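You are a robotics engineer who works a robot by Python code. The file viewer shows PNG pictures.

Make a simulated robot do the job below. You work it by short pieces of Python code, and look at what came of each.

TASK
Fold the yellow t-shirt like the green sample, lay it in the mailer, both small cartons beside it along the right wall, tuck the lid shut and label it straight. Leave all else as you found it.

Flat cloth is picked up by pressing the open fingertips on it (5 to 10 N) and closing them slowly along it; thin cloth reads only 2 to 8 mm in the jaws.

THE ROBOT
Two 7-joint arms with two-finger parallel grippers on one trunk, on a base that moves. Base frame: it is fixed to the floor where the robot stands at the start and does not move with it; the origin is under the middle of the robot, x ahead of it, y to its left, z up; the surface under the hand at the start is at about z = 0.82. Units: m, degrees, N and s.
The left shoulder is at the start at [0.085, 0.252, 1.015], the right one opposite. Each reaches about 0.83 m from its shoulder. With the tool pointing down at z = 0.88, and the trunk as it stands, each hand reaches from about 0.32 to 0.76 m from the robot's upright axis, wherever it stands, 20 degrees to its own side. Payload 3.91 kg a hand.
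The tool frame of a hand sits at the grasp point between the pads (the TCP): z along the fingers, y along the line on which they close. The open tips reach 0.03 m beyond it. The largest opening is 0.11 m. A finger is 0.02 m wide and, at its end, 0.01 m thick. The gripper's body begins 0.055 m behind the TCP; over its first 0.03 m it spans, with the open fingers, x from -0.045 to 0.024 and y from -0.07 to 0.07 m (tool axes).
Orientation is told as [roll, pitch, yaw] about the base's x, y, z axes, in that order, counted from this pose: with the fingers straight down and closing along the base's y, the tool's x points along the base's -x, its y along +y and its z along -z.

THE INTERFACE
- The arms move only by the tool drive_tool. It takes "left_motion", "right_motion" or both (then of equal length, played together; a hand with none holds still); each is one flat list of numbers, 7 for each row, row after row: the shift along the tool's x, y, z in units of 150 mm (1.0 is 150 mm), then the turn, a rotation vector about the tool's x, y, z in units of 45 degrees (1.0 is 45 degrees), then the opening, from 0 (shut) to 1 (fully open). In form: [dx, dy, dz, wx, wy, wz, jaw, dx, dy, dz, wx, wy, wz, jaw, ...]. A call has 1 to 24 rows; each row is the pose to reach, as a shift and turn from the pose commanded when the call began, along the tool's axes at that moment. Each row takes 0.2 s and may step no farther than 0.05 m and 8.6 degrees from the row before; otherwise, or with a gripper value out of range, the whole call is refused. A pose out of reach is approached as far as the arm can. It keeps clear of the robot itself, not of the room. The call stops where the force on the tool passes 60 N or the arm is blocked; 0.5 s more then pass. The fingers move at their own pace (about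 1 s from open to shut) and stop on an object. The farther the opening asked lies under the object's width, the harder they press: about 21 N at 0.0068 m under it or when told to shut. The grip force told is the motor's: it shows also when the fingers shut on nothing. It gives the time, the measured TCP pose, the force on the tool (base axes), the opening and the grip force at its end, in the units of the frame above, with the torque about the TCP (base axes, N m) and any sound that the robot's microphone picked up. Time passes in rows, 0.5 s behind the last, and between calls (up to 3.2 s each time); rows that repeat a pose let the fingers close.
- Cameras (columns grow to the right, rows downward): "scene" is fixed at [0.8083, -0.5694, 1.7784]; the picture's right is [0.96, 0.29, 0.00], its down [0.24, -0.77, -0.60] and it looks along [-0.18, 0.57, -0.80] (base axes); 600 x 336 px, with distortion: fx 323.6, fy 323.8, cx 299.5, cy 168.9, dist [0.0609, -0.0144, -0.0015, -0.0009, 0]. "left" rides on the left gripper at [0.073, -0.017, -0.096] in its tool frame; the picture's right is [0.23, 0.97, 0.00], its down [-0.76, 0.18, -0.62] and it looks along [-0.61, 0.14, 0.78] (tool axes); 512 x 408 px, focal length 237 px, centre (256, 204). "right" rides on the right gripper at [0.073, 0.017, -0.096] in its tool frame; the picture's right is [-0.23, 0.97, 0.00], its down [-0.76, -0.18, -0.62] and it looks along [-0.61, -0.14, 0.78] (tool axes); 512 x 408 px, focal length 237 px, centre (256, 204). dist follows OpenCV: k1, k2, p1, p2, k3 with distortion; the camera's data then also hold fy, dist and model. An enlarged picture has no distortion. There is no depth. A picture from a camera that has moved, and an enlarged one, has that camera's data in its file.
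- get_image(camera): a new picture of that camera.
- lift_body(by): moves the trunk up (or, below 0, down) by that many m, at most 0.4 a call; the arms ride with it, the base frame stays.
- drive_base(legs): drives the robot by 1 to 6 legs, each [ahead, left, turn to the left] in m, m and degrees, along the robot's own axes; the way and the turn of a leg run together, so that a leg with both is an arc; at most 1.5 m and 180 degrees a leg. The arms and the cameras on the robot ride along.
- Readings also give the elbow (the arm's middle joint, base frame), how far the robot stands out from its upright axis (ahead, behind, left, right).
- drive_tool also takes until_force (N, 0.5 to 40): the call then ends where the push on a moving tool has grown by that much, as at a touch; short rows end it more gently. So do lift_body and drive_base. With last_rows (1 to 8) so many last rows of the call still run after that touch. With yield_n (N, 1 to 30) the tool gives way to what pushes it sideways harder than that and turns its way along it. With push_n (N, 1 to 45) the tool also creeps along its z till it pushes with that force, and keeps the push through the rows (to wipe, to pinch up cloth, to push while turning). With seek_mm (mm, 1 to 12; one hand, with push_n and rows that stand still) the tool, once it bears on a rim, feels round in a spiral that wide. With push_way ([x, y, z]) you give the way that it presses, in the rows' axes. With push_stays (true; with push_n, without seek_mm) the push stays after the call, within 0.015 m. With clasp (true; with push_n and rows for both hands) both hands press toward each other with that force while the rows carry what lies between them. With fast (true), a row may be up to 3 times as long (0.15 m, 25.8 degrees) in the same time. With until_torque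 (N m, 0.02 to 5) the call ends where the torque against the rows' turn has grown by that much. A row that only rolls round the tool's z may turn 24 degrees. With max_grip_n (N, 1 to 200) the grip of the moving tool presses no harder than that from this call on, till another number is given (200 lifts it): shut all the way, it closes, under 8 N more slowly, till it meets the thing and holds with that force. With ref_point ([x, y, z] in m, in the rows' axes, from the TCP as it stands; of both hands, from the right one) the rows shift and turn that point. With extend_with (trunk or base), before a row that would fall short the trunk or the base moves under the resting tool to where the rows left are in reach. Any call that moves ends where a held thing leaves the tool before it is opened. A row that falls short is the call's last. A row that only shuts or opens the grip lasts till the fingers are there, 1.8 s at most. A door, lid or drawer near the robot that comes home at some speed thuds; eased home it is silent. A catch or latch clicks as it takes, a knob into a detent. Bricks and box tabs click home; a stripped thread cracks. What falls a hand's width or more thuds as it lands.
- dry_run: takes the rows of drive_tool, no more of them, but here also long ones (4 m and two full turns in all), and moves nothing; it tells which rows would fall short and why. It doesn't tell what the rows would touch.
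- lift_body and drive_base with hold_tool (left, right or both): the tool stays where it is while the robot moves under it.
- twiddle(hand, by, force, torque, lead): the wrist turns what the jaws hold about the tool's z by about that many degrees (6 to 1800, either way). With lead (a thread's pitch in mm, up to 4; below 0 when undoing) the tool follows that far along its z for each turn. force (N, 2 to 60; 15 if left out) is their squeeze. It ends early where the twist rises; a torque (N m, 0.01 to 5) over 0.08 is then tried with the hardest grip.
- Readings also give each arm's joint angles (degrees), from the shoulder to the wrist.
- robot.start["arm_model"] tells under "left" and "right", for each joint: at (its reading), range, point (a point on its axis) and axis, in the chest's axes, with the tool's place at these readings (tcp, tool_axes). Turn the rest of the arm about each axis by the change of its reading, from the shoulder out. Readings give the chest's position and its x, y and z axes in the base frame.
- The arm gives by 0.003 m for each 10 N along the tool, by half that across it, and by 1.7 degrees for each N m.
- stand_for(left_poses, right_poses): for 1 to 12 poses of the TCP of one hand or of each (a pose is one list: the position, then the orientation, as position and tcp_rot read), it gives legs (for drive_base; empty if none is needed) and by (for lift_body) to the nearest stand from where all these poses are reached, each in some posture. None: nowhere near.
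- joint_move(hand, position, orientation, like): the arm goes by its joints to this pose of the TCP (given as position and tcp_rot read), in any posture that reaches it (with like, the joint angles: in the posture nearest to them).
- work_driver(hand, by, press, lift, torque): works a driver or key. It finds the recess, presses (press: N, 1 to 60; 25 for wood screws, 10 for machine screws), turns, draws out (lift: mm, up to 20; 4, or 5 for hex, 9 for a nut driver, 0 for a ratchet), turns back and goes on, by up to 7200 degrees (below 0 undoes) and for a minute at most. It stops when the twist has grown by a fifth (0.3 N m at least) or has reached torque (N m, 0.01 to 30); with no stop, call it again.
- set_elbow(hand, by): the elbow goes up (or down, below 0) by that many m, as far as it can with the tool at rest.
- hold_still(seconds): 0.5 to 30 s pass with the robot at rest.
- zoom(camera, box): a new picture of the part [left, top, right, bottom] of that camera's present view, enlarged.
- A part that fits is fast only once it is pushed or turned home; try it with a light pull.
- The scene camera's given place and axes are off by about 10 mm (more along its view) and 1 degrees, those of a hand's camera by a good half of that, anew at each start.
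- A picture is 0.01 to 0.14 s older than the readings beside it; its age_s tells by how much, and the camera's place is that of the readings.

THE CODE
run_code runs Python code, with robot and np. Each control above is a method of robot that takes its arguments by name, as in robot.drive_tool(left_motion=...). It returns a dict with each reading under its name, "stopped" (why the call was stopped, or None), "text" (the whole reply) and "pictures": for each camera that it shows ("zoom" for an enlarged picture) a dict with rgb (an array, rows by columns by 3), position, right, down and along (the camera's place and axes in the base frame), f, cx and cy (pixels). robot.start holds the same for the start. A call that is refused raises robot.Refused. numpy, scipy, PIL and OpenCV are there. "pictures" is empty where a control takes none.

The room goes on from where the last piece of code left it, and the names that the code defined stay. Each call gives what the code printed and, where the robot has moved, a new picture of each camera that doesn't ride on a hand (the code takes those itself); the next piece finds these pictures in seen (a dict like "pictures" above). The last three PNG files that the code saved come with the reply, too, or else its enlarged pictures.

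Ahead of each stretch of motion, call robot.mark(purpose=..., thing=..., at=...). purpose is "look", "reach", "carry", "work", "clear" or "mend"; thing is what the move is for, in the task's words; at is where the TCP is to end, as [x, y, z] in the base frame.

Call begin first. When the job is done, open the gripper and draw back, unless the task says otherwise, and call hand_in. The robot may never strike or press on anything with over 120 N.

Request:
begin()

```text
The code runs in /workdir/runs/start0.
time_s: 0.0
left_position: [0.4072, 0.4227, 1.1039]
left_tcp_rot: [0.1, -0.1, 0.1]
left_contact_force: [0.0, 0.0, 0.0]
left_ft_torque: [0.0, 0.0, 0.0]
left_width: 0.1099
left_grasp_force: 0.0
left_joint angles: [34.9, 130.4, 17.5, 99.8, 132.9, -96.6, 18.9]
left_elbow: [0.113, 0.5, 1.2381]
right_position: [0.5189, 0.032, 1.029]
right_tcp_rot: [-0.4, 0.1, 0.0]
right_contact_force: [0.0, 0.0, 0.0]
right_ft_torque: [0.0, 0.0, 0.0]
right_width: 0.1099
right_grasp_force: 0.1
right_joint angles: [151.1, 2.9, -91.7, 70.3, -65.2, 98.8, -111.1]
right_elbow: [0.3849, -0.2388, 1.1619]
trunk travel left (down, up): [-0.275, 0.239]
robot x, y, heading: [-0.0016, -0.0016, 0.3]
stands out: [0.57, 0.32, 0.58, 0.31]
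chest position: [0.0686, 0.0, 1.0267]
chest axes: [[0.8201, 0.0, -0.5722], [0.0, 1.0, 0.0], [0.5722, 0.0, 0.8201]]
at 0 s; pictures: scene
```

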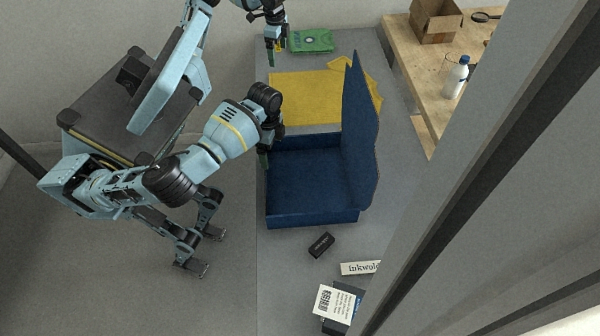

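```python
from PIL import Image
import json
print(robot.start.keys())
print({k:(v if k!='rgb' else v.shape) for k,v in robot.start['pictures']['scene'].items()})
def save(p,name,scale=1):
    im=Image.fromarray(np.asarray(p['rgb']).astype(np.uint8))
    if scale!=1: im=im.resize((int(im.width*scale),int(im.height*scale)),Image.LANCZOS)
    im.save(name)
L0=robot.get_image(camera='left'); R0=robot.get_image(camera='right')
print(L0['text'])
L0=L0['pictures']['left'];R0=R0['pictures']['right']
save(L0,'l.png',2);save(R0,'r.png',2)
S0=robot.get_image(camera='scene')['pictures']['scene'];save(S0,'s.png',2.5)
print(robot.start['arm_model'])
```

```text
dict_keys(['stopped', 'text', 'time_s', 'left_position', 'left_tcp_rot', 'left_contact_force', 'left_ft_torque', 'left_width', 'left_grasp_force', 'left_joint angles', 'left_elbow', 'right_position', 'right_tcp_rot', 'right_contact_force', 'right_ft_torque', 'right_width', 'right_grasp_force', 'right_joint angles', 'right_elbow', 'trunk travel left (down, up)', 'robot x, y, heading', 'stands out', 'chest position', 'chest axes', 'pictures', 'arm_model'])
{'position': array([ 0.8083, -0.5694,  1.7784]), 'right': array([0.9559, 0.2938, 0.    ]), 'down': array([ 0.2355, -0.7662, -0.5979]), 'along': array([-0.1757,  0.5715, -0.8016]), 'f': 323.6, 'cx': 299.5, 'cy': 168.9, 'fy': 323.8, 'dist': array([ 0.0609, -0.0144, -0.0015, -0.0009,  0.    ]), 'model': 'radial', 'age_s': 0.026, 'rgb': (336, 600, 3)}
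taken
{'left': {'at': [34.94, 130.43, 17.52, 99.79, 132.89, -96.62, 18.94], 'range': [[-66.0, 170.0], [-23.0, 147.0], [-147.0, 147.0], [2.0, 144.0], [-164.0, 164.0], [-115.0, 115.0], [-172.0, 172.0]], 'point': [[0.02, 0.182, 0.0], [0.02, 0.252, 0.0], [-0.0171, 0.328, 0.0531], [-0.0841, 0.4995, 0.1989], [-0.0225, 0.4894, 0.2806], [0.1246, 0.4221, 0.4128], [0.1562, 0.4223, 0.3678]], 'axis': [[0.0, -1.0, 0.0], [0.8198, 0.0, 0.5727], [0.3714, -0.7612, -0.5316], [0.6624, 0.6184, -0.4227], [-0.7042, 0.3218, -0.6329], [-0.2637, -0.9462, -0.1876], [-0.5736, -0.0026, 0.8192]], 'slides': [False, False, False, False, False, False, False], 'tcp': [0.2336, 0.4226, 0.2572], 'tool_axes': [[-0.8192, -0.001, -0.5736], [-0.0023, 1.0, 0.0015], [0.5736, 0.0026, -0.8192]]}, 'right': {'at': [151.09, 2.88, -91.67, 70.27, -65.16, 98.77, -111.12], 'range': [[-66.0, 170.0], [-23.0, 147.0], [-147.0, 147.0], [2.0, 144.0], [-164.0, 164.0], [-115.0, 115.0], [-172.0, 172.0]], 'point': [[0.02, -0.182, 0.0], [0.02, -0.252, 0.0], [0.0682, -0.257, 0.0873], [0.1822, -0.2388, 0.2919], [0.2159, -0.1596, 0.348], [0.2598, 0.0332, 0.4156], [0.2911, 0.0328, 0.3704]], 'axis': [[0.0, -1.0, 0.0], [0.8754, 0.0, -0.4834], [0.4828, -0.0503, 0.8743], [-0.8743, 0.0291, 0.4845], [0.2099, 0.9227, 0.3233], [-0.7644, 0.361, -0.5342], [0.5704, -0.0073, -0.8213]], 'slides': [False, False, False, False, False, False, False], 'tcp': [0.3681, 0.0318, 0.2595], 'tool_axes': [[-0.8213, 0.0007, -0.5705], [0.0047, 1.0, -0.0056], [0.5704, -0.0073, -0.8213]]}}
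at 0 s; pictures: l.png, r.png, s.png
```

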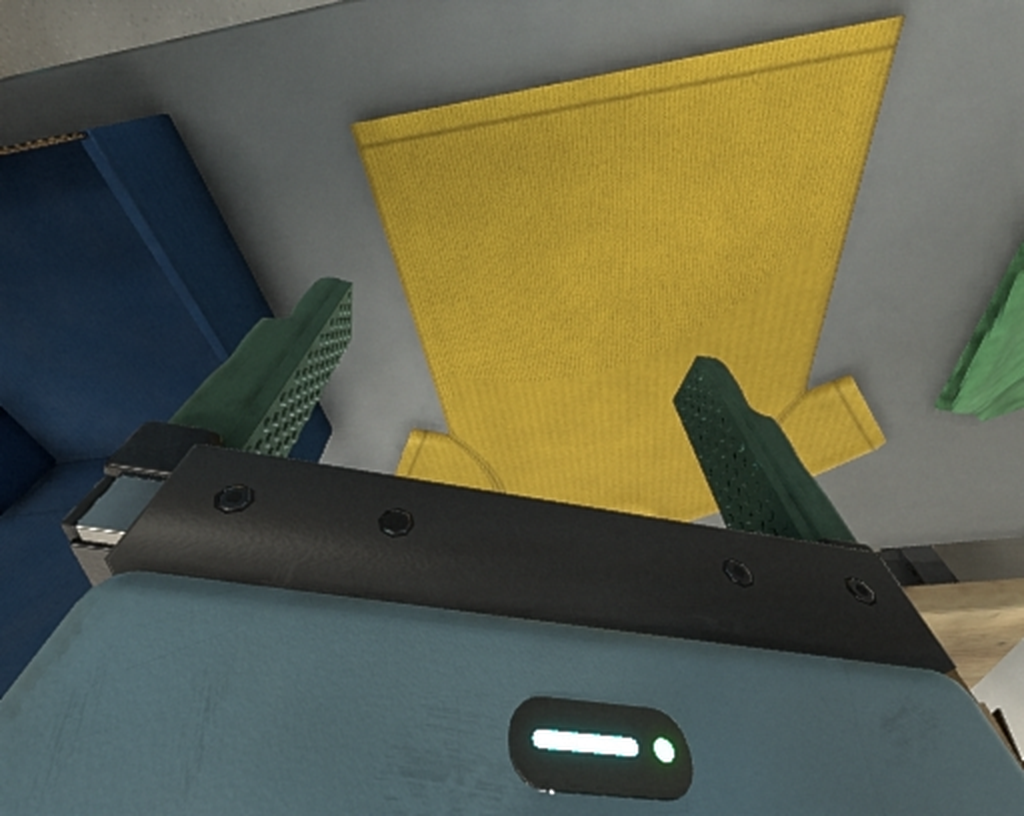

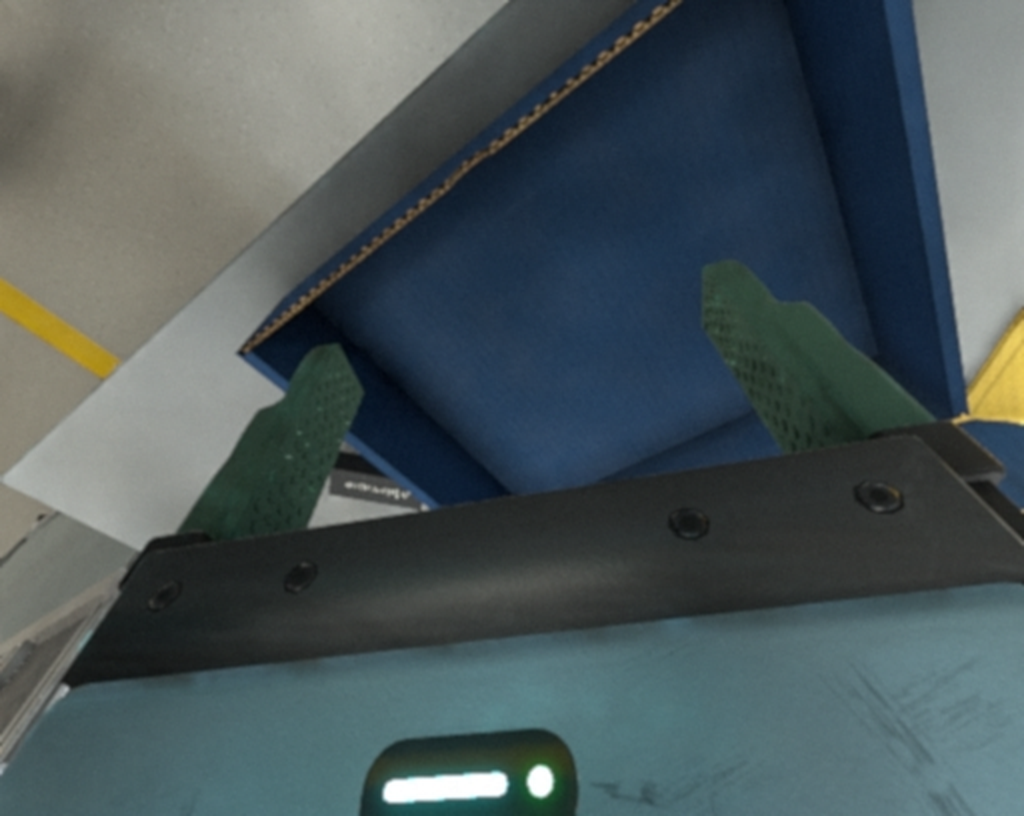

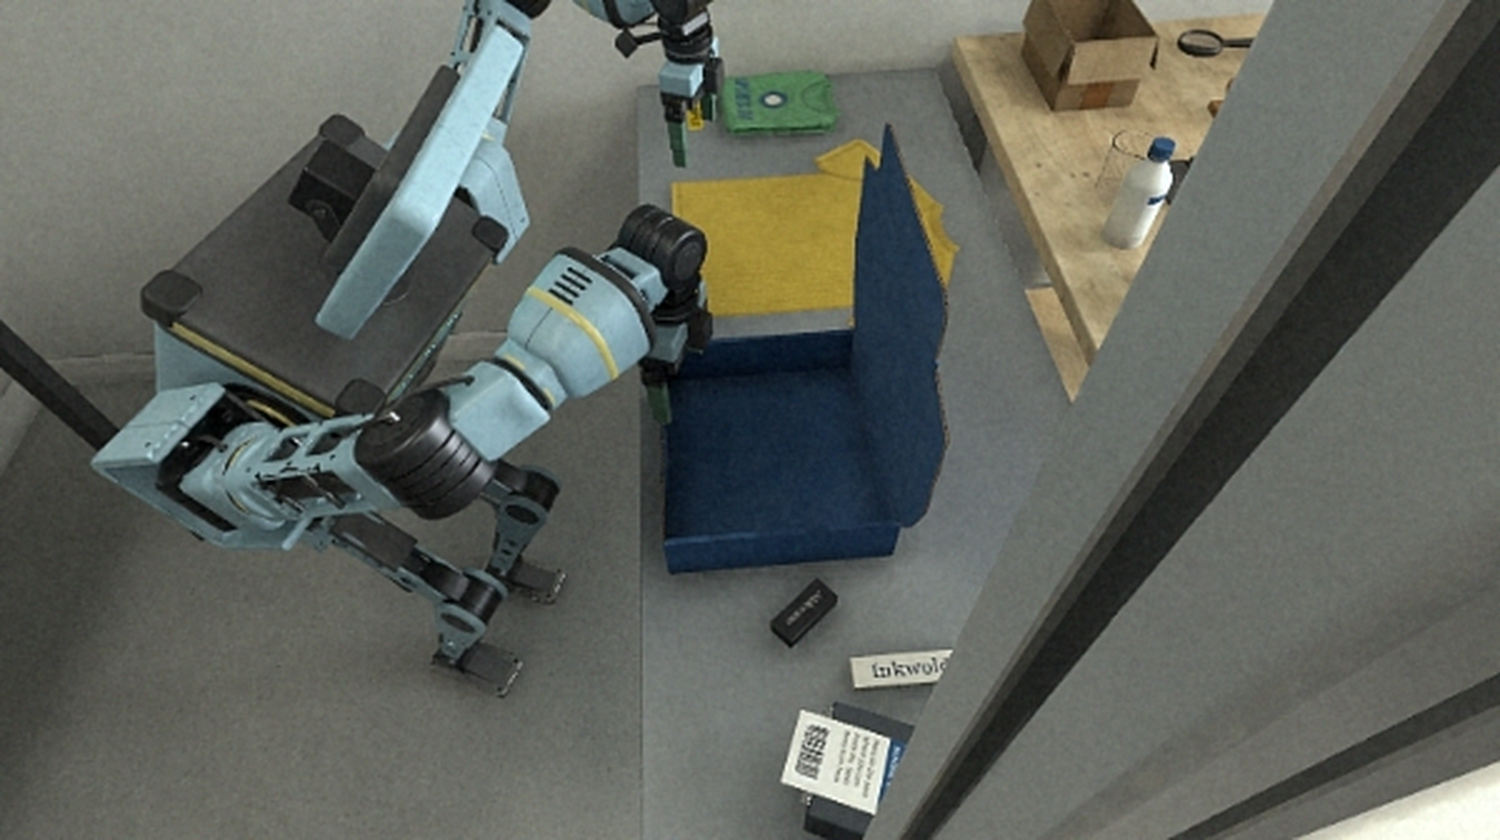

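```python
def zoom(cam,box,name=None):
    r=robot.zoom(camera=cam,box=box); p=r['pictures']['zoom']
    if name: save(p,name)
    return p
Z1=zoom('scene',[255,10,355,70],'z1.png')
Z2=zoom('scene',[250,30,410,140],'z2.png')
Z3=zoom('scene',[290,220,400,336],'z3.png')
for z in (Z1,Z2,Z3): print({k:(v if k!='rgb' else v.shape) for k,v in z.items()})
```

```text
{'position': array([ 0.8083, -0.5694,  1.7784]), 'right': array([0.9559, 0.2938, 0.    ]), 'down': array([ 0.2355, -0.7662, -0.5979]), 'along': array([-0.1757,  0.5715, -0.8016]), 'f': 1840.9, 'cx': 268.5, 'cy': 889.3, 'age_s': 0.026, 'rgb': (332, 600, 3)}
{'position': array([ 0.8083, -0.5694,  1.7784]), 'right': array([0.9559, 0.2938, 0.    ]), 'down': array([ 0.2355, -0.7662, -0.5979]), 'along': array([-0.1757,  0.5715, -0.8016]), 'f': 990.3, 'cx': 207.4, 'cy': 419.3, 'age_s': 0.026, 'rgb': (332, 600, 3)}
{'position': array([ 0.8083, -0.5694,  1.7784]), 'right': array([0.9559, 0.2938, 0.    ]), 'down': array([ 0.2355, -0.7662, -0.5979]), 'along': array([-0.1757,  0.5715, -0.8016]), 'f': 941.7, 'cx': 168.3, 'cy': -148.0, 'age_s': 0.026, 'rgb': (332, 600, 3)}
at 0 s; pictures: z1.png, z2.png, z3.png
```

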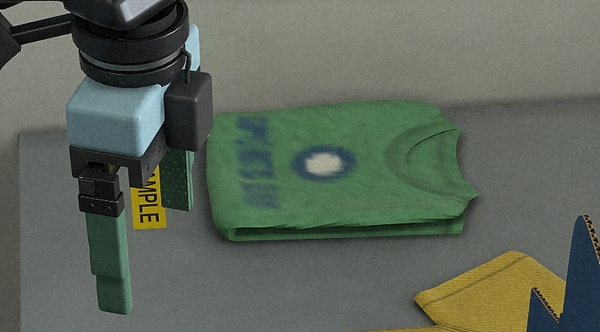

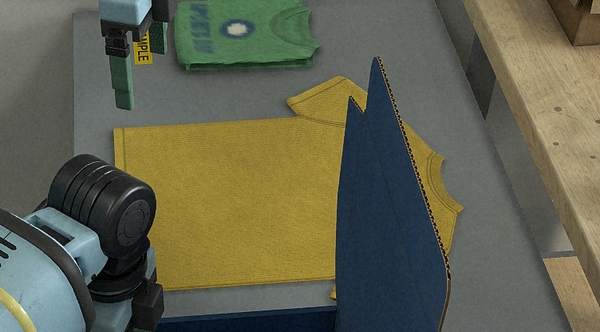

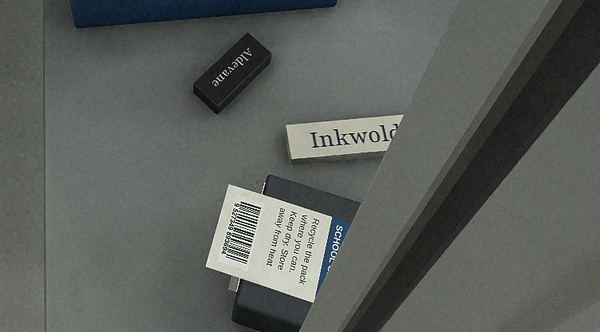

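```python
Z4=zoom('scene',[280,20,345,58],'z1.png')
Z5=zoom('scene',[250,120,410,240],'z2.png')
Z6=zoom('scene',[300,40,420,160],'z3.png')
import cv2
def ray(p,u,v):
    if 'dist' in p and p.get('dist') is not None:
        K=np.array([[p['f'],0,p['cx']],[0,p.get('fy',p['f']),p['cy']],[0,0,1.]])
        xy=cv2.undistortPoints(np.array([[[u,v]]],float),K,np.array(p['dist'],float))[0,0]
    else: xy=((u-p['cx'])/p['f'],(v-p['cy'])/p['f'])
    d=np.array(p['right'])*xy[0]+np.array(p['down'])*xy[1]+np.array(p['along'])
    return np.array(p['position'],float),d/np.linalg.norm(d)
def hit(p,u,v,z=0.82):
    o,d=ray(p,u,v); return o+d*(z-o[2])/d[2]
def proj(p,X):
    X=np.asarray(X,float)-np.array(p['position'])
    c=np.array([X@p['right'],X@p['down'],X@p['along']])
    if 'dist' in p and p.get('dist') is not None:
        K=np.array([[p['f'],0,p['cx']],[0,p.get('fy',p['f']),p['cy']],[0,0,1.]])
        return cv2.projectPoints(c[None],np.zeros(3),np.zeros(3),K,np.array(p['dist'],float))[0][0,0]
    return np.array([p['cx']+p['f']*c[0]/c[2],p['cy']+p['f']*c[1]/c[2]])
def tri(*obs):
    A=np.zeros((3,3));b=np.zeros(3);rs=[]
    for p,u,v in obs:
        o,d=ray(p,u,v);M=np.eye(3)-np.outer(d,d);A+=M;b+=M@o;rs.append((o,M))
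    X=np.linalg.solve(A,b)
    return X,[round(float(np.linalg.norm(M@(X-o))),4) for o,M in rs]
np.set_printoptions(precision=4,suppress=True,linewidth=150)
print('hem L', hit(Z2,113,128), hit(L0,903/2,16/2), tri((Z2,113,128),(L0,903/2,16/2)))
print('hem R', hit(L0,354/2,123/2))
print('sleeve L', hit(Z2,287,101),hit(L0,852/2,376/2),tri((Z2,287,101),(L0,852/2,376/2)), hit(Z2,339,76),hit(L0,887/2,442/2))
print('armpit L',hit(Z2,299,116),hit(L0,806/2,391/2))
print('armpit R',hit(L0,449/2,433/2),'sleeve R',hit(L0,410/2,430/2))
print('collar',hit(Z2,444,157),hit(Z2,464,208))
print('table edge',hit(Z2,74,12),hit(S0,642/2.5,800/2.5),hit(L0,0,40),hit(L0,170,0),hit(R0,2,240),hit(R0,255,0))
print('sample',[hit(Z1,u,v,z) for u,v,z in [(228,240,.82),(464,236,.82),(215,115,.84),(430,101,.84),(462,130,.84),(478,196,.84)]])
print('box',[hit(S0,u/2.5,v/2.5,z) for u,v,z in [(668,573,.82),(895,553,.82)]])
```

```text
hem L [0.2935 0.6083 0.82  ] [0.2741 0.6415 0.82  ] (array([0.2651, 0.6745, 0.7664]), [0.0005, 0.0005])
hem R [0.4097 0.3125 0.82  ]
sleeve L [0.5338 0.7538 0.82  ] [0.5177 0.7912 0.82  ] (array([0.526 , 0.8088, 0.7907]), [0.0089, 0.0089]) [0.5982 0.8435 0.82  ] [0.5857 0.8871 0.82  ]
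armpit L [0.5613 0.7219 0.82  ] [0.544  0.7583 0.82  ]
armpit R [0.6797 0.4186 0.82  ] sleeve R [0.6847 0.3775 0.82  ]
collar [0.7939 0.6891 0.82  ] [0.8392 0.5839 0.82  ]
table edge [0.1161 0.8915 0.82  ] [ 0.638  -0.4095  0.82  ] [0.4376 0.0855 0.82  ] [0.3458 0.3026 0.82  ] [ 0.6605 -0.495   0.82  ] [0.4351 0.0495 0.82  ]
sample [array([0.3544, 0.7858, 0.82  ]), array([0.5518, 0.8527, 0.82  ]), array([0.2922, 0.9406, 0.84  ]), array([0.4769, 1.0223, 0.84  ]), array([0.5169, 0.9835, 0.84  ]), array([0.555 , 0.8852, 0.84  ])]
box [array([ 0.5699, -0.1495,  0.82  ]), array([ 0.8453, -0.0347,  0.82  ])]
at 0 s; pictures: z1.png, z2.png, z3.png
```

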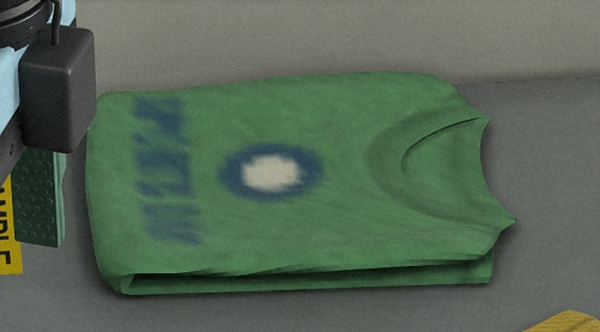

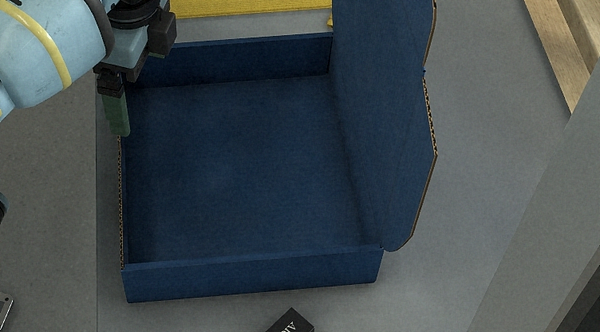

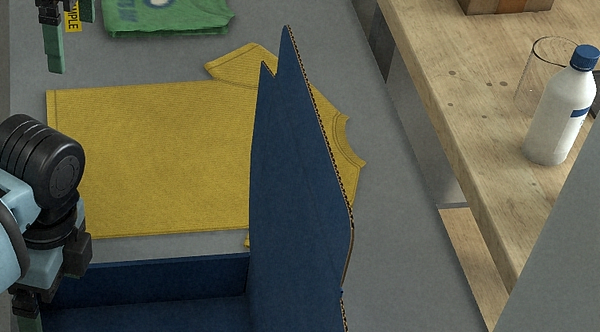

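```python
import time,datetime
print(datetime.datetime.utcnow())
def mosaic(cam,box,k=4):
    # undistorted virtual picture, k times enlarged, of the box of the camera's view
    base=robot.get_image(camera=cam)['pictures'][cam]
    H,W=base['rgb'].shape[:2]
    l,t,r,b=box
    tw,th=W/k*0.92,H/k*0.92
    nx=int(np.ceil((r-l)/(tw*0.85)));ny=int(np.ceil((b-t)/(th*0.85)))
    f=base['f']*k
    out=np.zeros((int((b-t)*k),int((r-l)*k),3),np.float32);wt=np.zeros(out.shape[:2],np.float32)
    cx=(base['cx']-l)*k;cy=(base['cy']-t)*k
    for i in range(nx):
        for j in range(ny):
            x0=l+(r-l-tw)*(i/(nx-1) if nx>1 else .5); y0=t+(b-t-th)*(j/(ny-1) if ny>1 else .5)
            bx=[int(max(0,x0)),int(max(0,y0)),int(min(W,x0+tw)),int(min(H,y0+th))]
            z=robot.zoom(camera=cam,box=bx)['pictures']['zoom']
            s=f/z['f']
            M=np.array([[s,0,cx-s*z['cx']],[0,s,cy-s*z['cy']]])
            im=cv2.warpAffine(z['rgb'].astype(np.float32),M,out.shape[1::-1],flags=cv2.INTER_LINEAR)
            h,w=z['rgb'].shape[:2]
            m=np.minimum.outer(np.minimum(np.arange(h),np.arange(h)[::-1]),np.minimum(np.arange(w),np.arange(w)[::-1])).astype(np.float32)
            m=cv2.warpAffine(np.clip(m-1,0,30),M,out.shape[1::-1],flags=cv2.INTER_LINEAR)
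            out+=im*m[...,None];wt+=m
    rgb=(out/np.maximum(wt,1e-6)[...,None]).astype(np.uint8)
    return dict(rgb=rgb,position=base['position'],right=base['right'],down=base['down'],along=base['along'],f=f,cx=cx,cy=cy)
t0=time.time()
M0=mosaic('scene',[230,0,430,336],4)
print(time.time()-t0)
save(M0,'m.png')
M1=mosaic('scene',[30,0,290,300],3)
save(M1,'m1.png')
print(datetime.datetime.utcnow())
```

```text
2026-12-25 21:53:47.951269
4.071621417999268
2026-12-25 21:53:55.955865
at 0 s; pictures: m.png, m1.png
```

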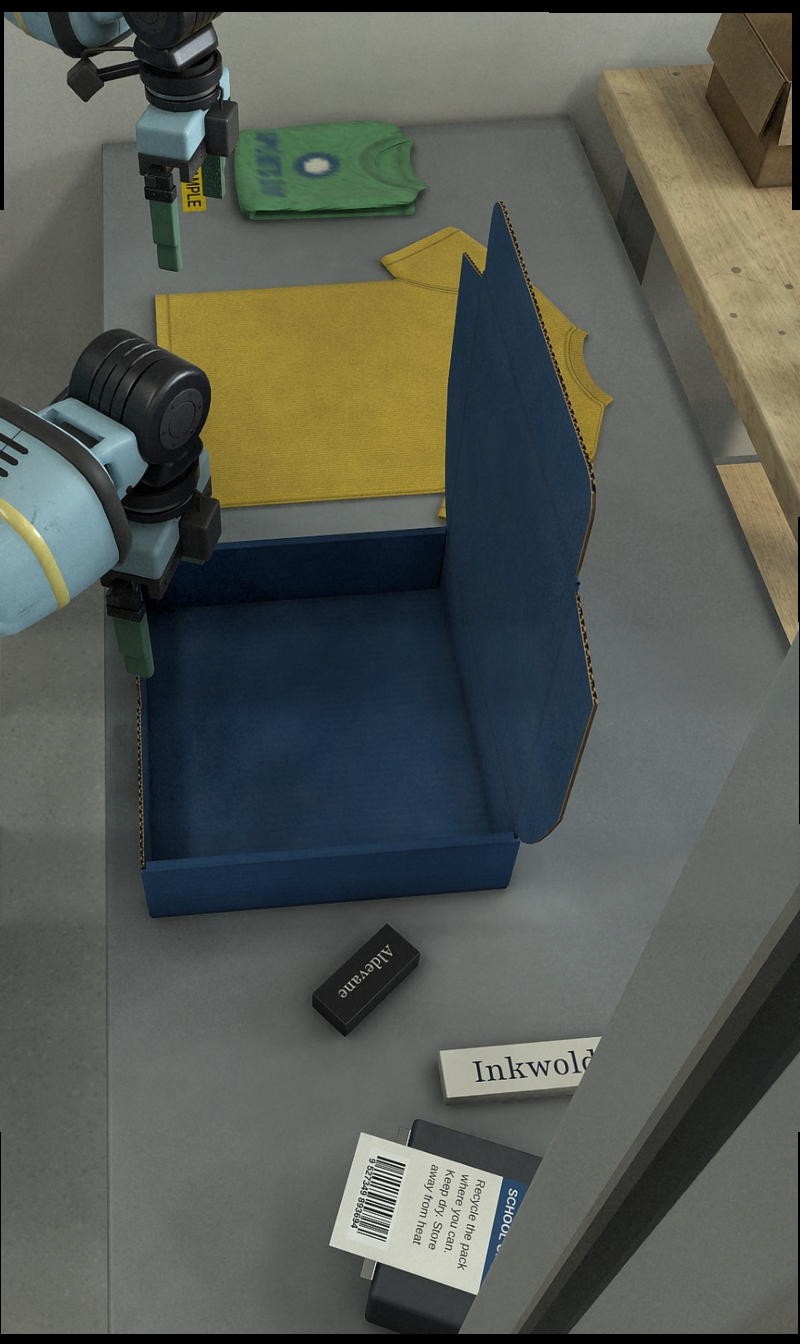

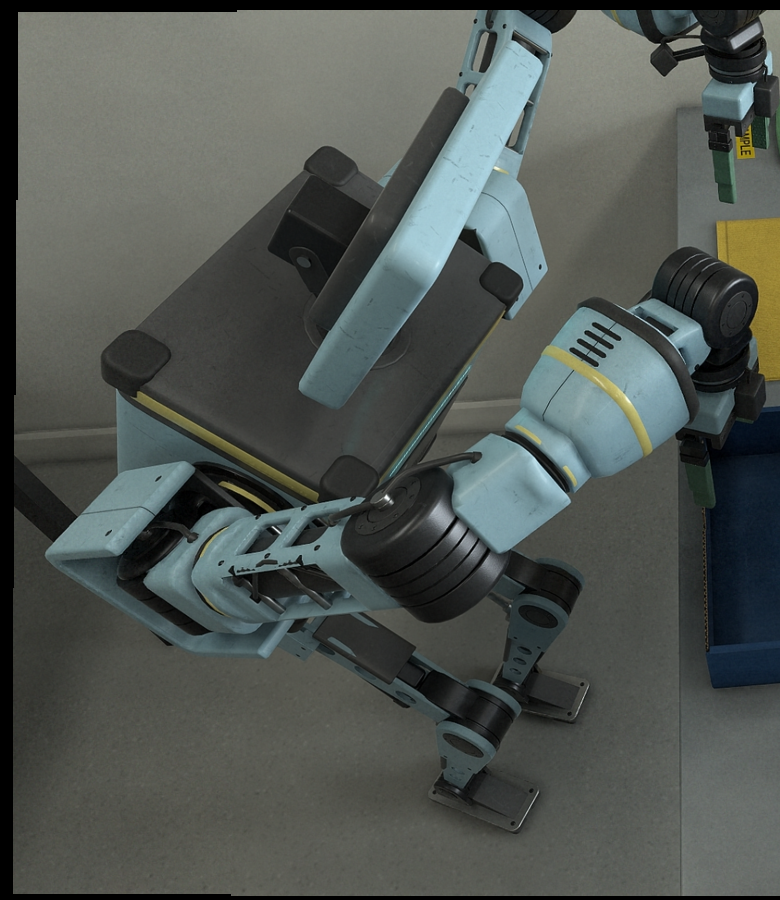

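```python
ML=mosaic('left',[0,0,512,300],2.5); save(ML,'l.png')
MR=mosaic('right',[0,0,512,300],2.5); save(MR,'r.png')
print([hit(M1,u,v,0.02) for u,v in [(590,682),(575,722),(540,790),(518,830),(430,795)]])
print([hit(M0,u,v) for u,v in [(103,146),(105,700),(109,1330),(570,116),(795,645)]])
```

```text
[array([0.1349, 0.1401, 0.02  ]), array([0.1431, 0.0535, 0.02  ]), array([ 0.1393, -0.089 ,  0.02  ]), array([ 0.1348, -0.168 ,  0.02  ]), array([-0.0509, -0.1574,  0.02  ])]
[array([0.1178, 0.8851, 0.82  ]), array([0.4557, 0.0411, 0.82  ]), array([ 0.6508, -0.4428,  0.82  ]), array([0.6991, 1.1406, 0.82  ]), array([1.0524, 0.291 , 0.82  ])]
at 0 s; pictures: l.png, r.png
```

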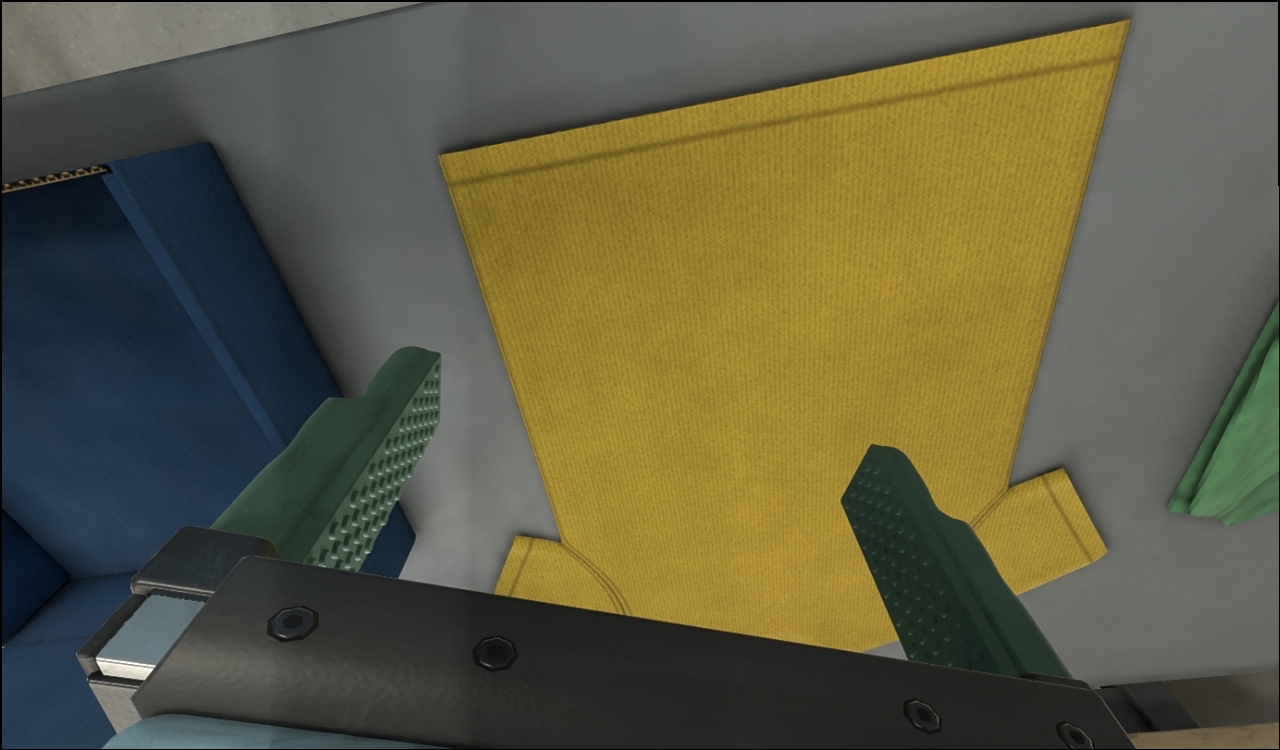

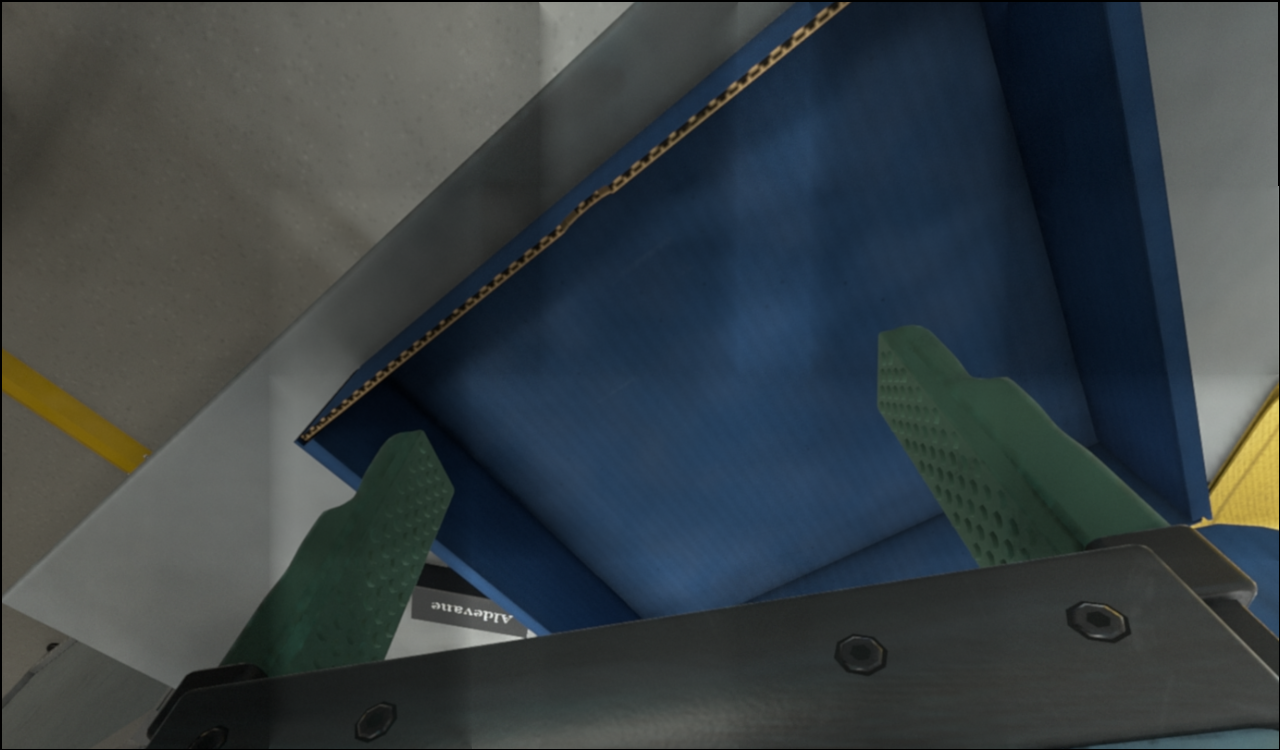

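```python
from scipy.spatial.transform import Rotation as Rot
from scipy.optimize import least_squares
R_0=np.diag([-1.,1,-1])
def Rtool(rpy): return Rot.from_euler('xyz',rpy,degrees=True).as_matrix()@R_0
def rpy_of(R): return Rot.from_matrix(R@R_0.T).as_euler('xyz',degrees=True)
st=robot.start
for h,M in(('left',ML),('right',MR)):
    R=Rtool(st[h+'_tcp_rot']);p=np.array(st[h+'_position'])
    print(h,R.T@(M['position']-p),R.T@M['right'],R.T@M['down'],R.T@M['along'])
    for sy in(-1,1):
        for sx in(-1,1):
            X=p+R@np.array([sx*.01,sy*.055,.03]); X2=p+R@np.array([sx*.01,sy*.065,.03])
            print(sx,sy,proj(M,X),proj(M0,X),proj(M0,X2))
def crop(p,box,k,name,marks=None,gain=1.0):
    im=np.clip(p['rgb'].astype(float)*gain,0,255).astype(np.uint8)
    l,t,r,b=box
    im=cv2.resize(im[t:b,l:r],None,fx=k,fy=k,interpolation=cv2.INTER_CUBIC).copy()
    step=10 if (r-l)<=160 else (20 if (r-l)<=320 else 50)
    for x in range((l//step+1)*step,r,step):
        X=int((x-l+.5)*k);cv2.line(im,(X,0),(X,6),(255,255,255),1);cv2.putText(im,str(x),(X-12,18),0,.35,(255,255,255),1)
    for y in range((t//step+1)*step,b,step):
        Y=int((y-t+.5)*k);cv2.line(im,(0,Y),(6,Y),(255,255,255),1);cv2.putText(im,str(y),(8,Y+4),0,.35,(255,255,255),1)
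    for m in (marks or []):
        cv2.drawMarker(im,(int((m[0]-l+.5)*k),int((m[1]-t+.5)*k)),(255,0,0),cv2.MARKER_CROSS,9,1)
    Image.fromarray(im).save(name)
crop(M0,[100,100,500,320],3,'a.png',[(155,295),(380,260),(452,227),(396,279)],1.3)
crop(M0,[90,490,630,940],2.2,'b.png',[(438,517),(440,588),(141,873),(152,917),(446,527)],2.0)
crop(M0,[420,180,640,880],2,'c.png',None,2.2)
```

```text
left [ 0.072  -0.017  -0.0962] [ 0.2261  0.9741 -0.0034] [-0.7618  0.1747 -0.6239] [-0.6071  0.1436  0.7816]
-1 -1 [407.6582 414.9285] [169.0845 245.0519] [165.3001 251.482 ]
1 -1 [406.5993 336.9802] [148.2964 241.1984] [144.4219 247.5903]
-1 1 [831.3271 496.2097] [208.3989 178.2507] [211.7752 172.5138]
1 1 [865.4814 433.3949] [188.5546 174.7834] [192.0126 169.0787]
right [ 0.0721  0.0166 -0.0969] [-0.2283  0.9736 -0.0021] [-0.7616 -0.18   -0.6226] [-0.6066 -0.1405  0.7825]
-1 -1 [448.9071 496.5485] [137.9437 651.2812] [133.2384 661.2032]
1 -1 [414.7124 433.9714] [113.421  645.1764] [108.5884 655.0275]
-1 1 [870.529  413.3734] [186.2857 549.3423] [190.3919 540.6834]
1 1 [871.196  335.7726] [163.0816 543.9432] [167.3009 535.3423]
at 0 s; pictures: a.png, b.png, c.png
```

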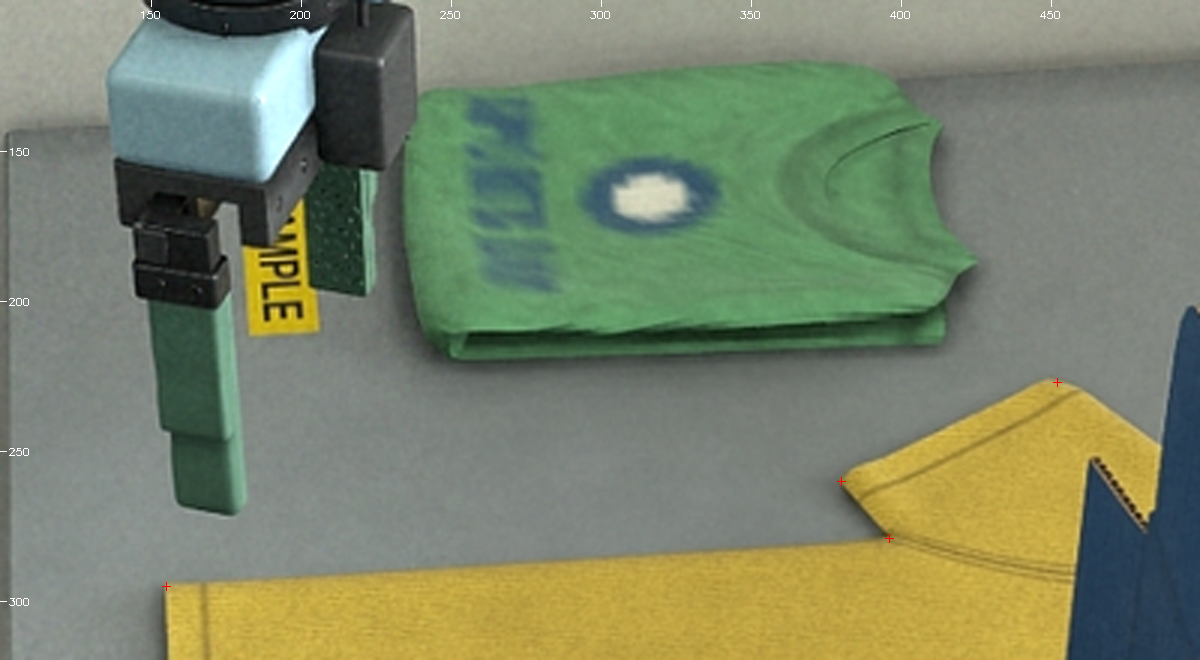

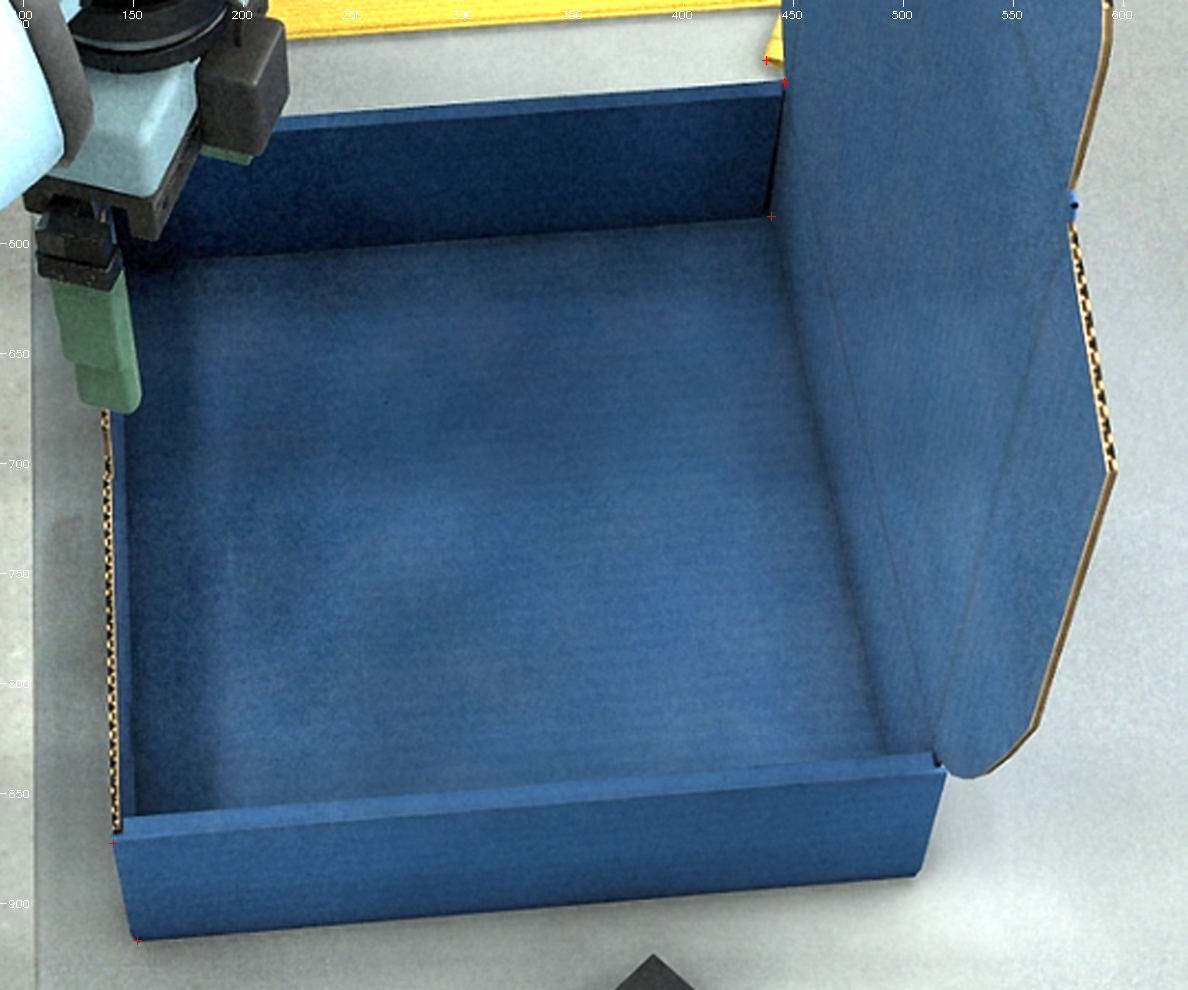

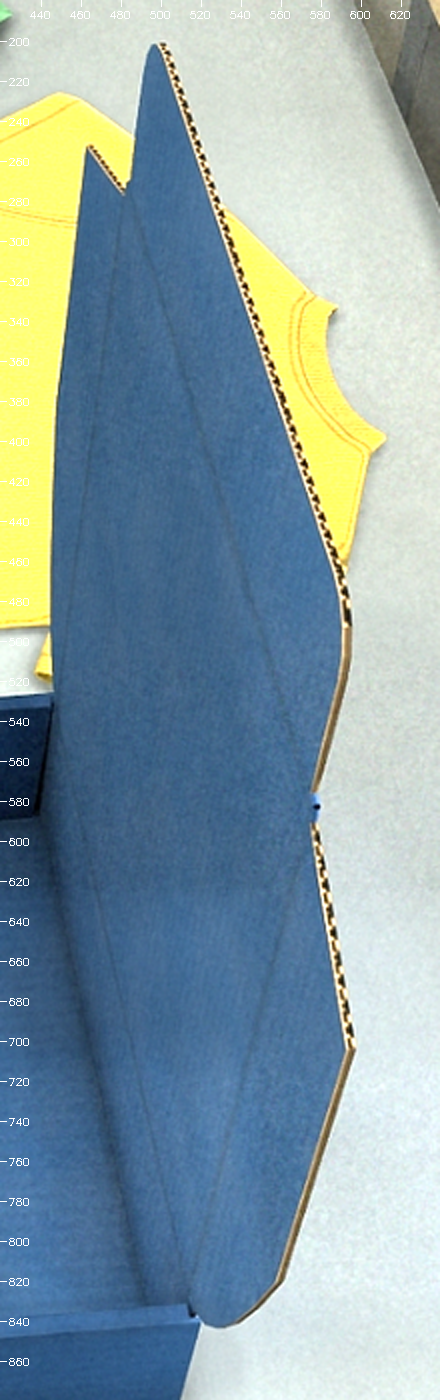

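```python
def tag(p,cam,rd):
    p=dict(p);p['cam']=cam
    if cam!='scene': p['tp']=np.array(rd[cam+'_position']);p['tR']=Rtool(rd[cam+'_tcp_rot'])
    return p
M0=tag(M0,'scene',st);ML=tag(ML,'left',st);MR=tag(MR,'right',st)
CAL={'scene':np.zeros(6),'left':np.zeros(6),'right':np.zeros(6)}
def corr(p,cal=None):
    c=(cal or CAL)[p['cam']]
    A=np.stack([p['right'],p['down'],p['along']],1).astype(float)
    U,_,Vt=np.linalg.svd(A);A=U@Vt
    q=dict(p);q['position']=np.array(p['position'])+A@c[:3]
    A2=A@Rot.from_rotvec(c[3:]).as_matrix()
    q['right'],q['down'],q['along']=A2[:,0],A2[:,1],A2[:,2]
    return q
def toolpt(rd,h,x): return np.array(rd[h+'_position'])+Rtool(rd[h+'_tcp_rot'])@np.array(x)
KNOWN=[ # picture,u,v,X,sigma m
 (M0,169.5,270,toolpt(st,'left',[0,-.065,.03]),.003),(M0,212.5,197.3,toolpt(st,'left',[0,.055,.03]),.003),(M0,138.5,676.5,toolpt(st,'right',[0,-.065,.03]),.003),
 (ML,440,386.5,toolpt(st,'left',[0,-.055,.03]),.0007),(ML,858,472.5,toolpt(st,'left',[0,.055,.03]),.0007),
 (MR,438.5,460,toolpt(st,'right',[0,-.055,.03]),.0007),(MR,878.5,371.5,toolpt(st,'right',[0,.055,.03]),.0007)]
PTS={ # name:(obs, height key, offset)
 'hemL':([(M0,155,294.5),(ML,1131,18)],'t',.003),
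 'slLa':([(M0,380,260),(ML,1064,467)],'t',.003),
 'slLb':([(M0,452,226.5),(ML,1109,553)],'t',.003),
 'apL':([(M0,396,279),(ML,1008,488)],'t',.003),
 'slRa':([(M0,438,517),(ML,516,535)],'t',.003),
 'bBLi':([(M0,440,588),(MR,1098,442),(ML,72,577)],'t',.003),
 'bFRt':([(M0,141,873),(MR,295,442)],'b',0),
 'bFRb':([(M0,152,917),(MR,355,371)],'t',0),
 'bBLt':([(M0,446,527),(MR,1211,518)],'b',0),
}
TEDGE=[(M0,103,146),(M0,105,700),(M0,109,1330),(ML,2,97),(ML,425,2),(MR,2,597),(MR,634,2)]
def BA(verbose=True,zt0=.82,zs=.006):
    names=list(PTS)
    x0=np.r_[np.zeros(18),.82,.91,np.radians(22),.44,np.concatenate([hit(*PTS[n][0][0],z=.82 if PTS[n][1]=='t' else .91) for n in names])]
    def unpack(x): return {'scene':x[:6],'left':x[6:12],'right':x[12:18]}
    def rr(p,u,v,X,cal):
        q=corr(p,cal);d=(X-q['position'])@q['along']
        return (proj(q,X)-[u,v])/q['f']*d
    def fun(x):
        cal=unpack(x);r=[]
        r+=list(x[:3]/np.array([.007,.007,.012]))+list(x[3:6]/.012)
        for o in(6,12): r+=list(x[o:o+3]/.004)+list(x[o+3:o+6]/.008)
        r.append((x[18]-zt0)/zs)
        for p,u,v,X,s in KNOWN: r+=list(rr(p,u,v,X,cal)/s)
        for i,n in enumerate(names):
            X=x[22+3*i:25+3*i];obs,k,off=PTS[n]
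            for p,u,v in obs: r+=list(rr(p,u,v,X,cal)/.002)
            if k: r.append((X[2]-(x[18] if k=='t' else x[19])-off)/.001)
        for p,u,v in TEDGE:
            X=hit(corr(p,cal),u,v,x[18]);r.append((X[0]*np.cos(x[20])+X[1]*np.sin(x[20])-x[21])/.002)
        return np.array(r)
    s=least_squares(fun,x0,loss='soft_l1');x=s.x
    CAL.update(unpack(x))
    if verbose:
        print('cost',s.cost,'zt,zb',x[18:20],'edge',np.degrees(x[20]),x[21])
        for k in CAL: print(k,CAL[k][:3],np.degrees(CAL[k][3:]))
        print(np.round(fun(x),1))
    return x,{n:x[22+3*i:25+3*i] for i,n in enumerate(names)}
x,P=BA()
TH=x[20];ZT=x[18]
def T(X):
    X=np.asarray(X,float);c,s=np.cos(TH),np.sin(TH);return np.array([c*X[0]+s*X[1],-s*X[0]+c*X[1],X[2]])
def B(X):
    X=np.asarray(X,float);c,s=np.cos(TH),np.sin(TH);return np.array([c*X[0]-s*X[1],s*X[0]+c*X[1],X[2]])
for n in P: print(n,T(P[n]))
```

```text
cost 156.8052413394247 zt,zb [0.8248 0.8998] edge 22.20987511529238 0.4237287657953633
scene [-0.0003  0.005   0.0093] [ 1.1222 -0.783   0.3158]
left [-0.0052  0.0019 -0.0055] [1.1835 0.0085 0.2624]
right [-0.0022  0.0001 -0.0003] [-0.5603  0.1982  0.1302]
[ -0.    0.7   0.8   1.6  -1.1   0.5  -1.3   0.5  -1.4   2.6   0.    0.6  -0.5   0.   -0.1  -1.2   0.4   0.3   0.8   0.3  -0.1   0.4  -0.   -0.2
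   0.2  -0.7   0.7   0.6  -0.3   0.1   0.3  -0.3  -0.6   0.3  -0.2  -0.2  -0.3  -0.   -0.1   0.1   0.1   0.2  -0.   -0.1  -0.2  -0.1   0.   -0.1
  -0.3  -0.3  -0.2   0.3  -0.2  -0.6  -2.   -0.8   1.7  -0.8  -0.6   1.5  -0.1   1.5 129.6 -14.1   1.4   0.2  -0.4  -0.4   0.1  -0.2  -0.1   0.3
   0.3  -0.2   0.2   0.2   1.3   0.5  -0.2   0.2  -0.1  -0.5  -0.1   0.7   0.4   0.   -0.3]
hemL [0.4856 0.4872 0.8278]
slLa [0.7609 0.5268 0.8278]
slLb [0.8603 0.5886 0.8278]
apL [0.7748 0.4882 0.8277]
slRa [0.7607 0.0915 0.827 ]
bBLi [ 0.7452 -0.0155  0.8293]
bFRt [ 0.4587 -0.3366  0.8996]
bFRb [ 0.4596 -0.3368  0.825 ]
bBLt [ 0.7485 -0.0026  0.9   ]
at 0 s; pictures: none, as the robot has not moved
```

```python
PTS['bBLi']=([(M0,440,588),(MR,1098,442)],'t',.003)
x,P=BA();TH=x[20];ZT=x[18];ZB=x[19]
for n in P: print(n,T(P[n]))
def H(p,u,v,z=None): return T(hit(corr(p),u,v,ZT if z is None else z))
def topview(p,ur,vr,z,res=.001,name=None,gain=1.0,grid=.05,marks=None):
    # picture up = +u (away from robot), left = +v
    q=corr(p)
    us=np.arange(ur[1],ur[0],-res);vs=np.arange(vr[1],vr[0],-res)
    V,U=np.meshgrid(vs,us);c,s=np.cos(TH),np.sin(TH)
    X=np.stack([c*U-s*V,s*U+c*V,np.full_like(U,z)],-1)-q['position']
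    zc=X@q['along'];zc=np.where(zc>1e-3,zc,1e-3)
    mx=(q['cx']+q['f']*(X@q['right'])/zc).astype(np.float32);my=(q['cy']+q['f']*(X@q['down'])/zc).astype(np.float32)
    im=cv2.remap(q['rgb'],mx,my,cv2.INTER_CUBIC)
    im=np.clip(im.astype(float)*gain,0,255).astype(np.uint8).copy()
    if grid:
        ov=im.copy()
        for u in np.arange(np.ceil(ur[0]/grid)*grid,ur[1],grid):
            y=int(round((ur[1]-u)/res));cv2.line(ov,(0,y),(im.shape[1],y),(255,255,255),1);cv2.putText(im,'%.2f'%u,(2,y-2),0,.4,(255,60,60),1);cv2.putText(ov,'%.2f'%u,(2,y-2),0,.4,(255,60,60),1)
        for v in np.arange(np.ceil(vr[0]/grid)*grid,vr[1],grid):
            xx=int(round((vr[1]-v)/res));cv2.line(ov,(xx,0),(xx,im.shape[0]),(255,255,255),1);cv2.putText(im,'%.2f'%v,(xx+2,12),0,.4,(255,60,60),1);cv2.putText(ov,'%.2f'%v,(xx+2,12),0,.4,(255,60,60),1)
        im=cv2.addWeighted(im,.75,ov,.25,0)
    for m in (marks or []):
        cv2.drawMarker(im,(int(round((vr[1]-m[1])/res)),int(round((ur[1]-m[0])/res))),(255,0,0),cv2.MARKER_CROSS,11,1)
    if name: Image.fromarray(im).save(name)
    return im
topview(M0,(.38,1.12),(-.1,.95),ZT+.003,.001,'a.png',1.3);
topview(ML,(.38,1.12),(-.1,.95),ZT+.003,.001,'b.png',1.1);
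topview(M0,(.38,1.12),(-.8,.1),ZT+.003,.001,'c.png',1.5);
print('hemR',H(ML,439,155,ZT+.003),'apR',H(ML,560,542,ZT+.003),'collar',H(M0,587,333,ZT+.003),H(M0,613,400,ZT+.003))
print('box bottom',H(M0,152,917),H(M0,507,888),'FL',H(ML,211,142),'BL',H(ML,416,538), 'tops',H(M0,141,873,ZB),H(M0,520,840,ZB),H(M0,446,527,ZB),H(ML,108,163,ZB))
print('sample',[H(M0,u,v,z) for u,v,z in [(252,219,ZT),(414,214,ZT),(425,187,ZT+.02),(413,141,ZT+.02),(240,130,ZT+.02),(375,120,ZT+.02),(250,210,ZT+.02),(412,202,ZT+.02)]])
```

```text
cost 6.887537836423496 zt,zb [0.8185 0.8956] edge 22.09216470433696 0.42402778310126266
scene [-0.0021 -0.0023 -0.0047] [ 0.5667 -0.5568  0.2355]
left [-0.0033  0.0009 -0.0069] [ 0.6798 -0.606  -0.1347]
right [-0.0024  0.0007 -0.0003] [-0.3174  0.2818  0.1932]
[-0.3 -0.3 -0.4  0.8 -0.8  0.3 -0.8  0.2 -1.7  1.5 -1.3 -0.3 -0.6  0.2 -0.1 -0.7  0.6  0.4 -0.2 -0.1 -0.4 -0.2 -0.4 -0.3 -0.5 -0.   0.4  0.  -0.2
  0.1  0.5 -0.5 -0.6  0.2  0.  -0.  -0.2  0.   0.   0.2  0.1  0.   0.1  0.1 -0.1 -0.1 -0.1  0.  -0.  -0.1 -0.1  0.  -0.  -0.1 -0.1 -0.1  0.1 -0.1
 -0.5  0.3  0.4  0.7 -0.2  0.2 -0.3 -0.4  0.1 -0.2 -0.2  0.4  0.4 -0.1  0.2  0.2  0.6  0.2 -0.3  0.2  0.1 -0.4 -0.1  0.5  0.2  0.3 -0.7]
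hemL [0.4865 0.4876 0.8216]
slLa [0.7648 0.5285 0.8216]
slLb [0.8651 0.5908 0.8216]
apL [0.7791 0.4898 0.8215]
slRa [0.766  0.0879 0.8214]
bBLi [ 0.7515 -0.0091  0.8214]
bFRt [ 0.4595 -0.3385  0.8954]
bFRb [ 0.4604 -0.339   0.8187]
bBLt [0.7537 0.0013 0.8957]
hemR [0.4881 0.1259 0.8215] apR [0.7791 0.1234 0.8215] collar [0.986  0.3651 0.8215] [0.9879 0.2473 0.8215]
box bottom [ 0.4608 -0.3381  0.8185] [ 0.7558 -0.3381  0.8185] FL [0.462  0.0011 0.8185] BL [0.7578 0.0007 0.8185] tops [ 0.459  -0.3393  0.8956] [ 0.7562 -0.3369  0.8956] [0.7535 0.003  0.8956] [ 0.4614 -0.0017  0.8956]
sample [array([0.6141, 0.6366, 0.8185]), array([0.822 , 0.6268, 0.8185]), array([0.8389, 0.6544, 0.8385]), array([0.8396, 0.7632, 0.8385]), array([0.6113, 0.8141, 0.8385]), array([0.7959, 0.8204, 0.8385]), array([0.6114, 0.6259, 0.8385]), array([0.8174, 0.6228, 0.8385])]
at 0 s; pictures: a.png, b.png, c.png
```

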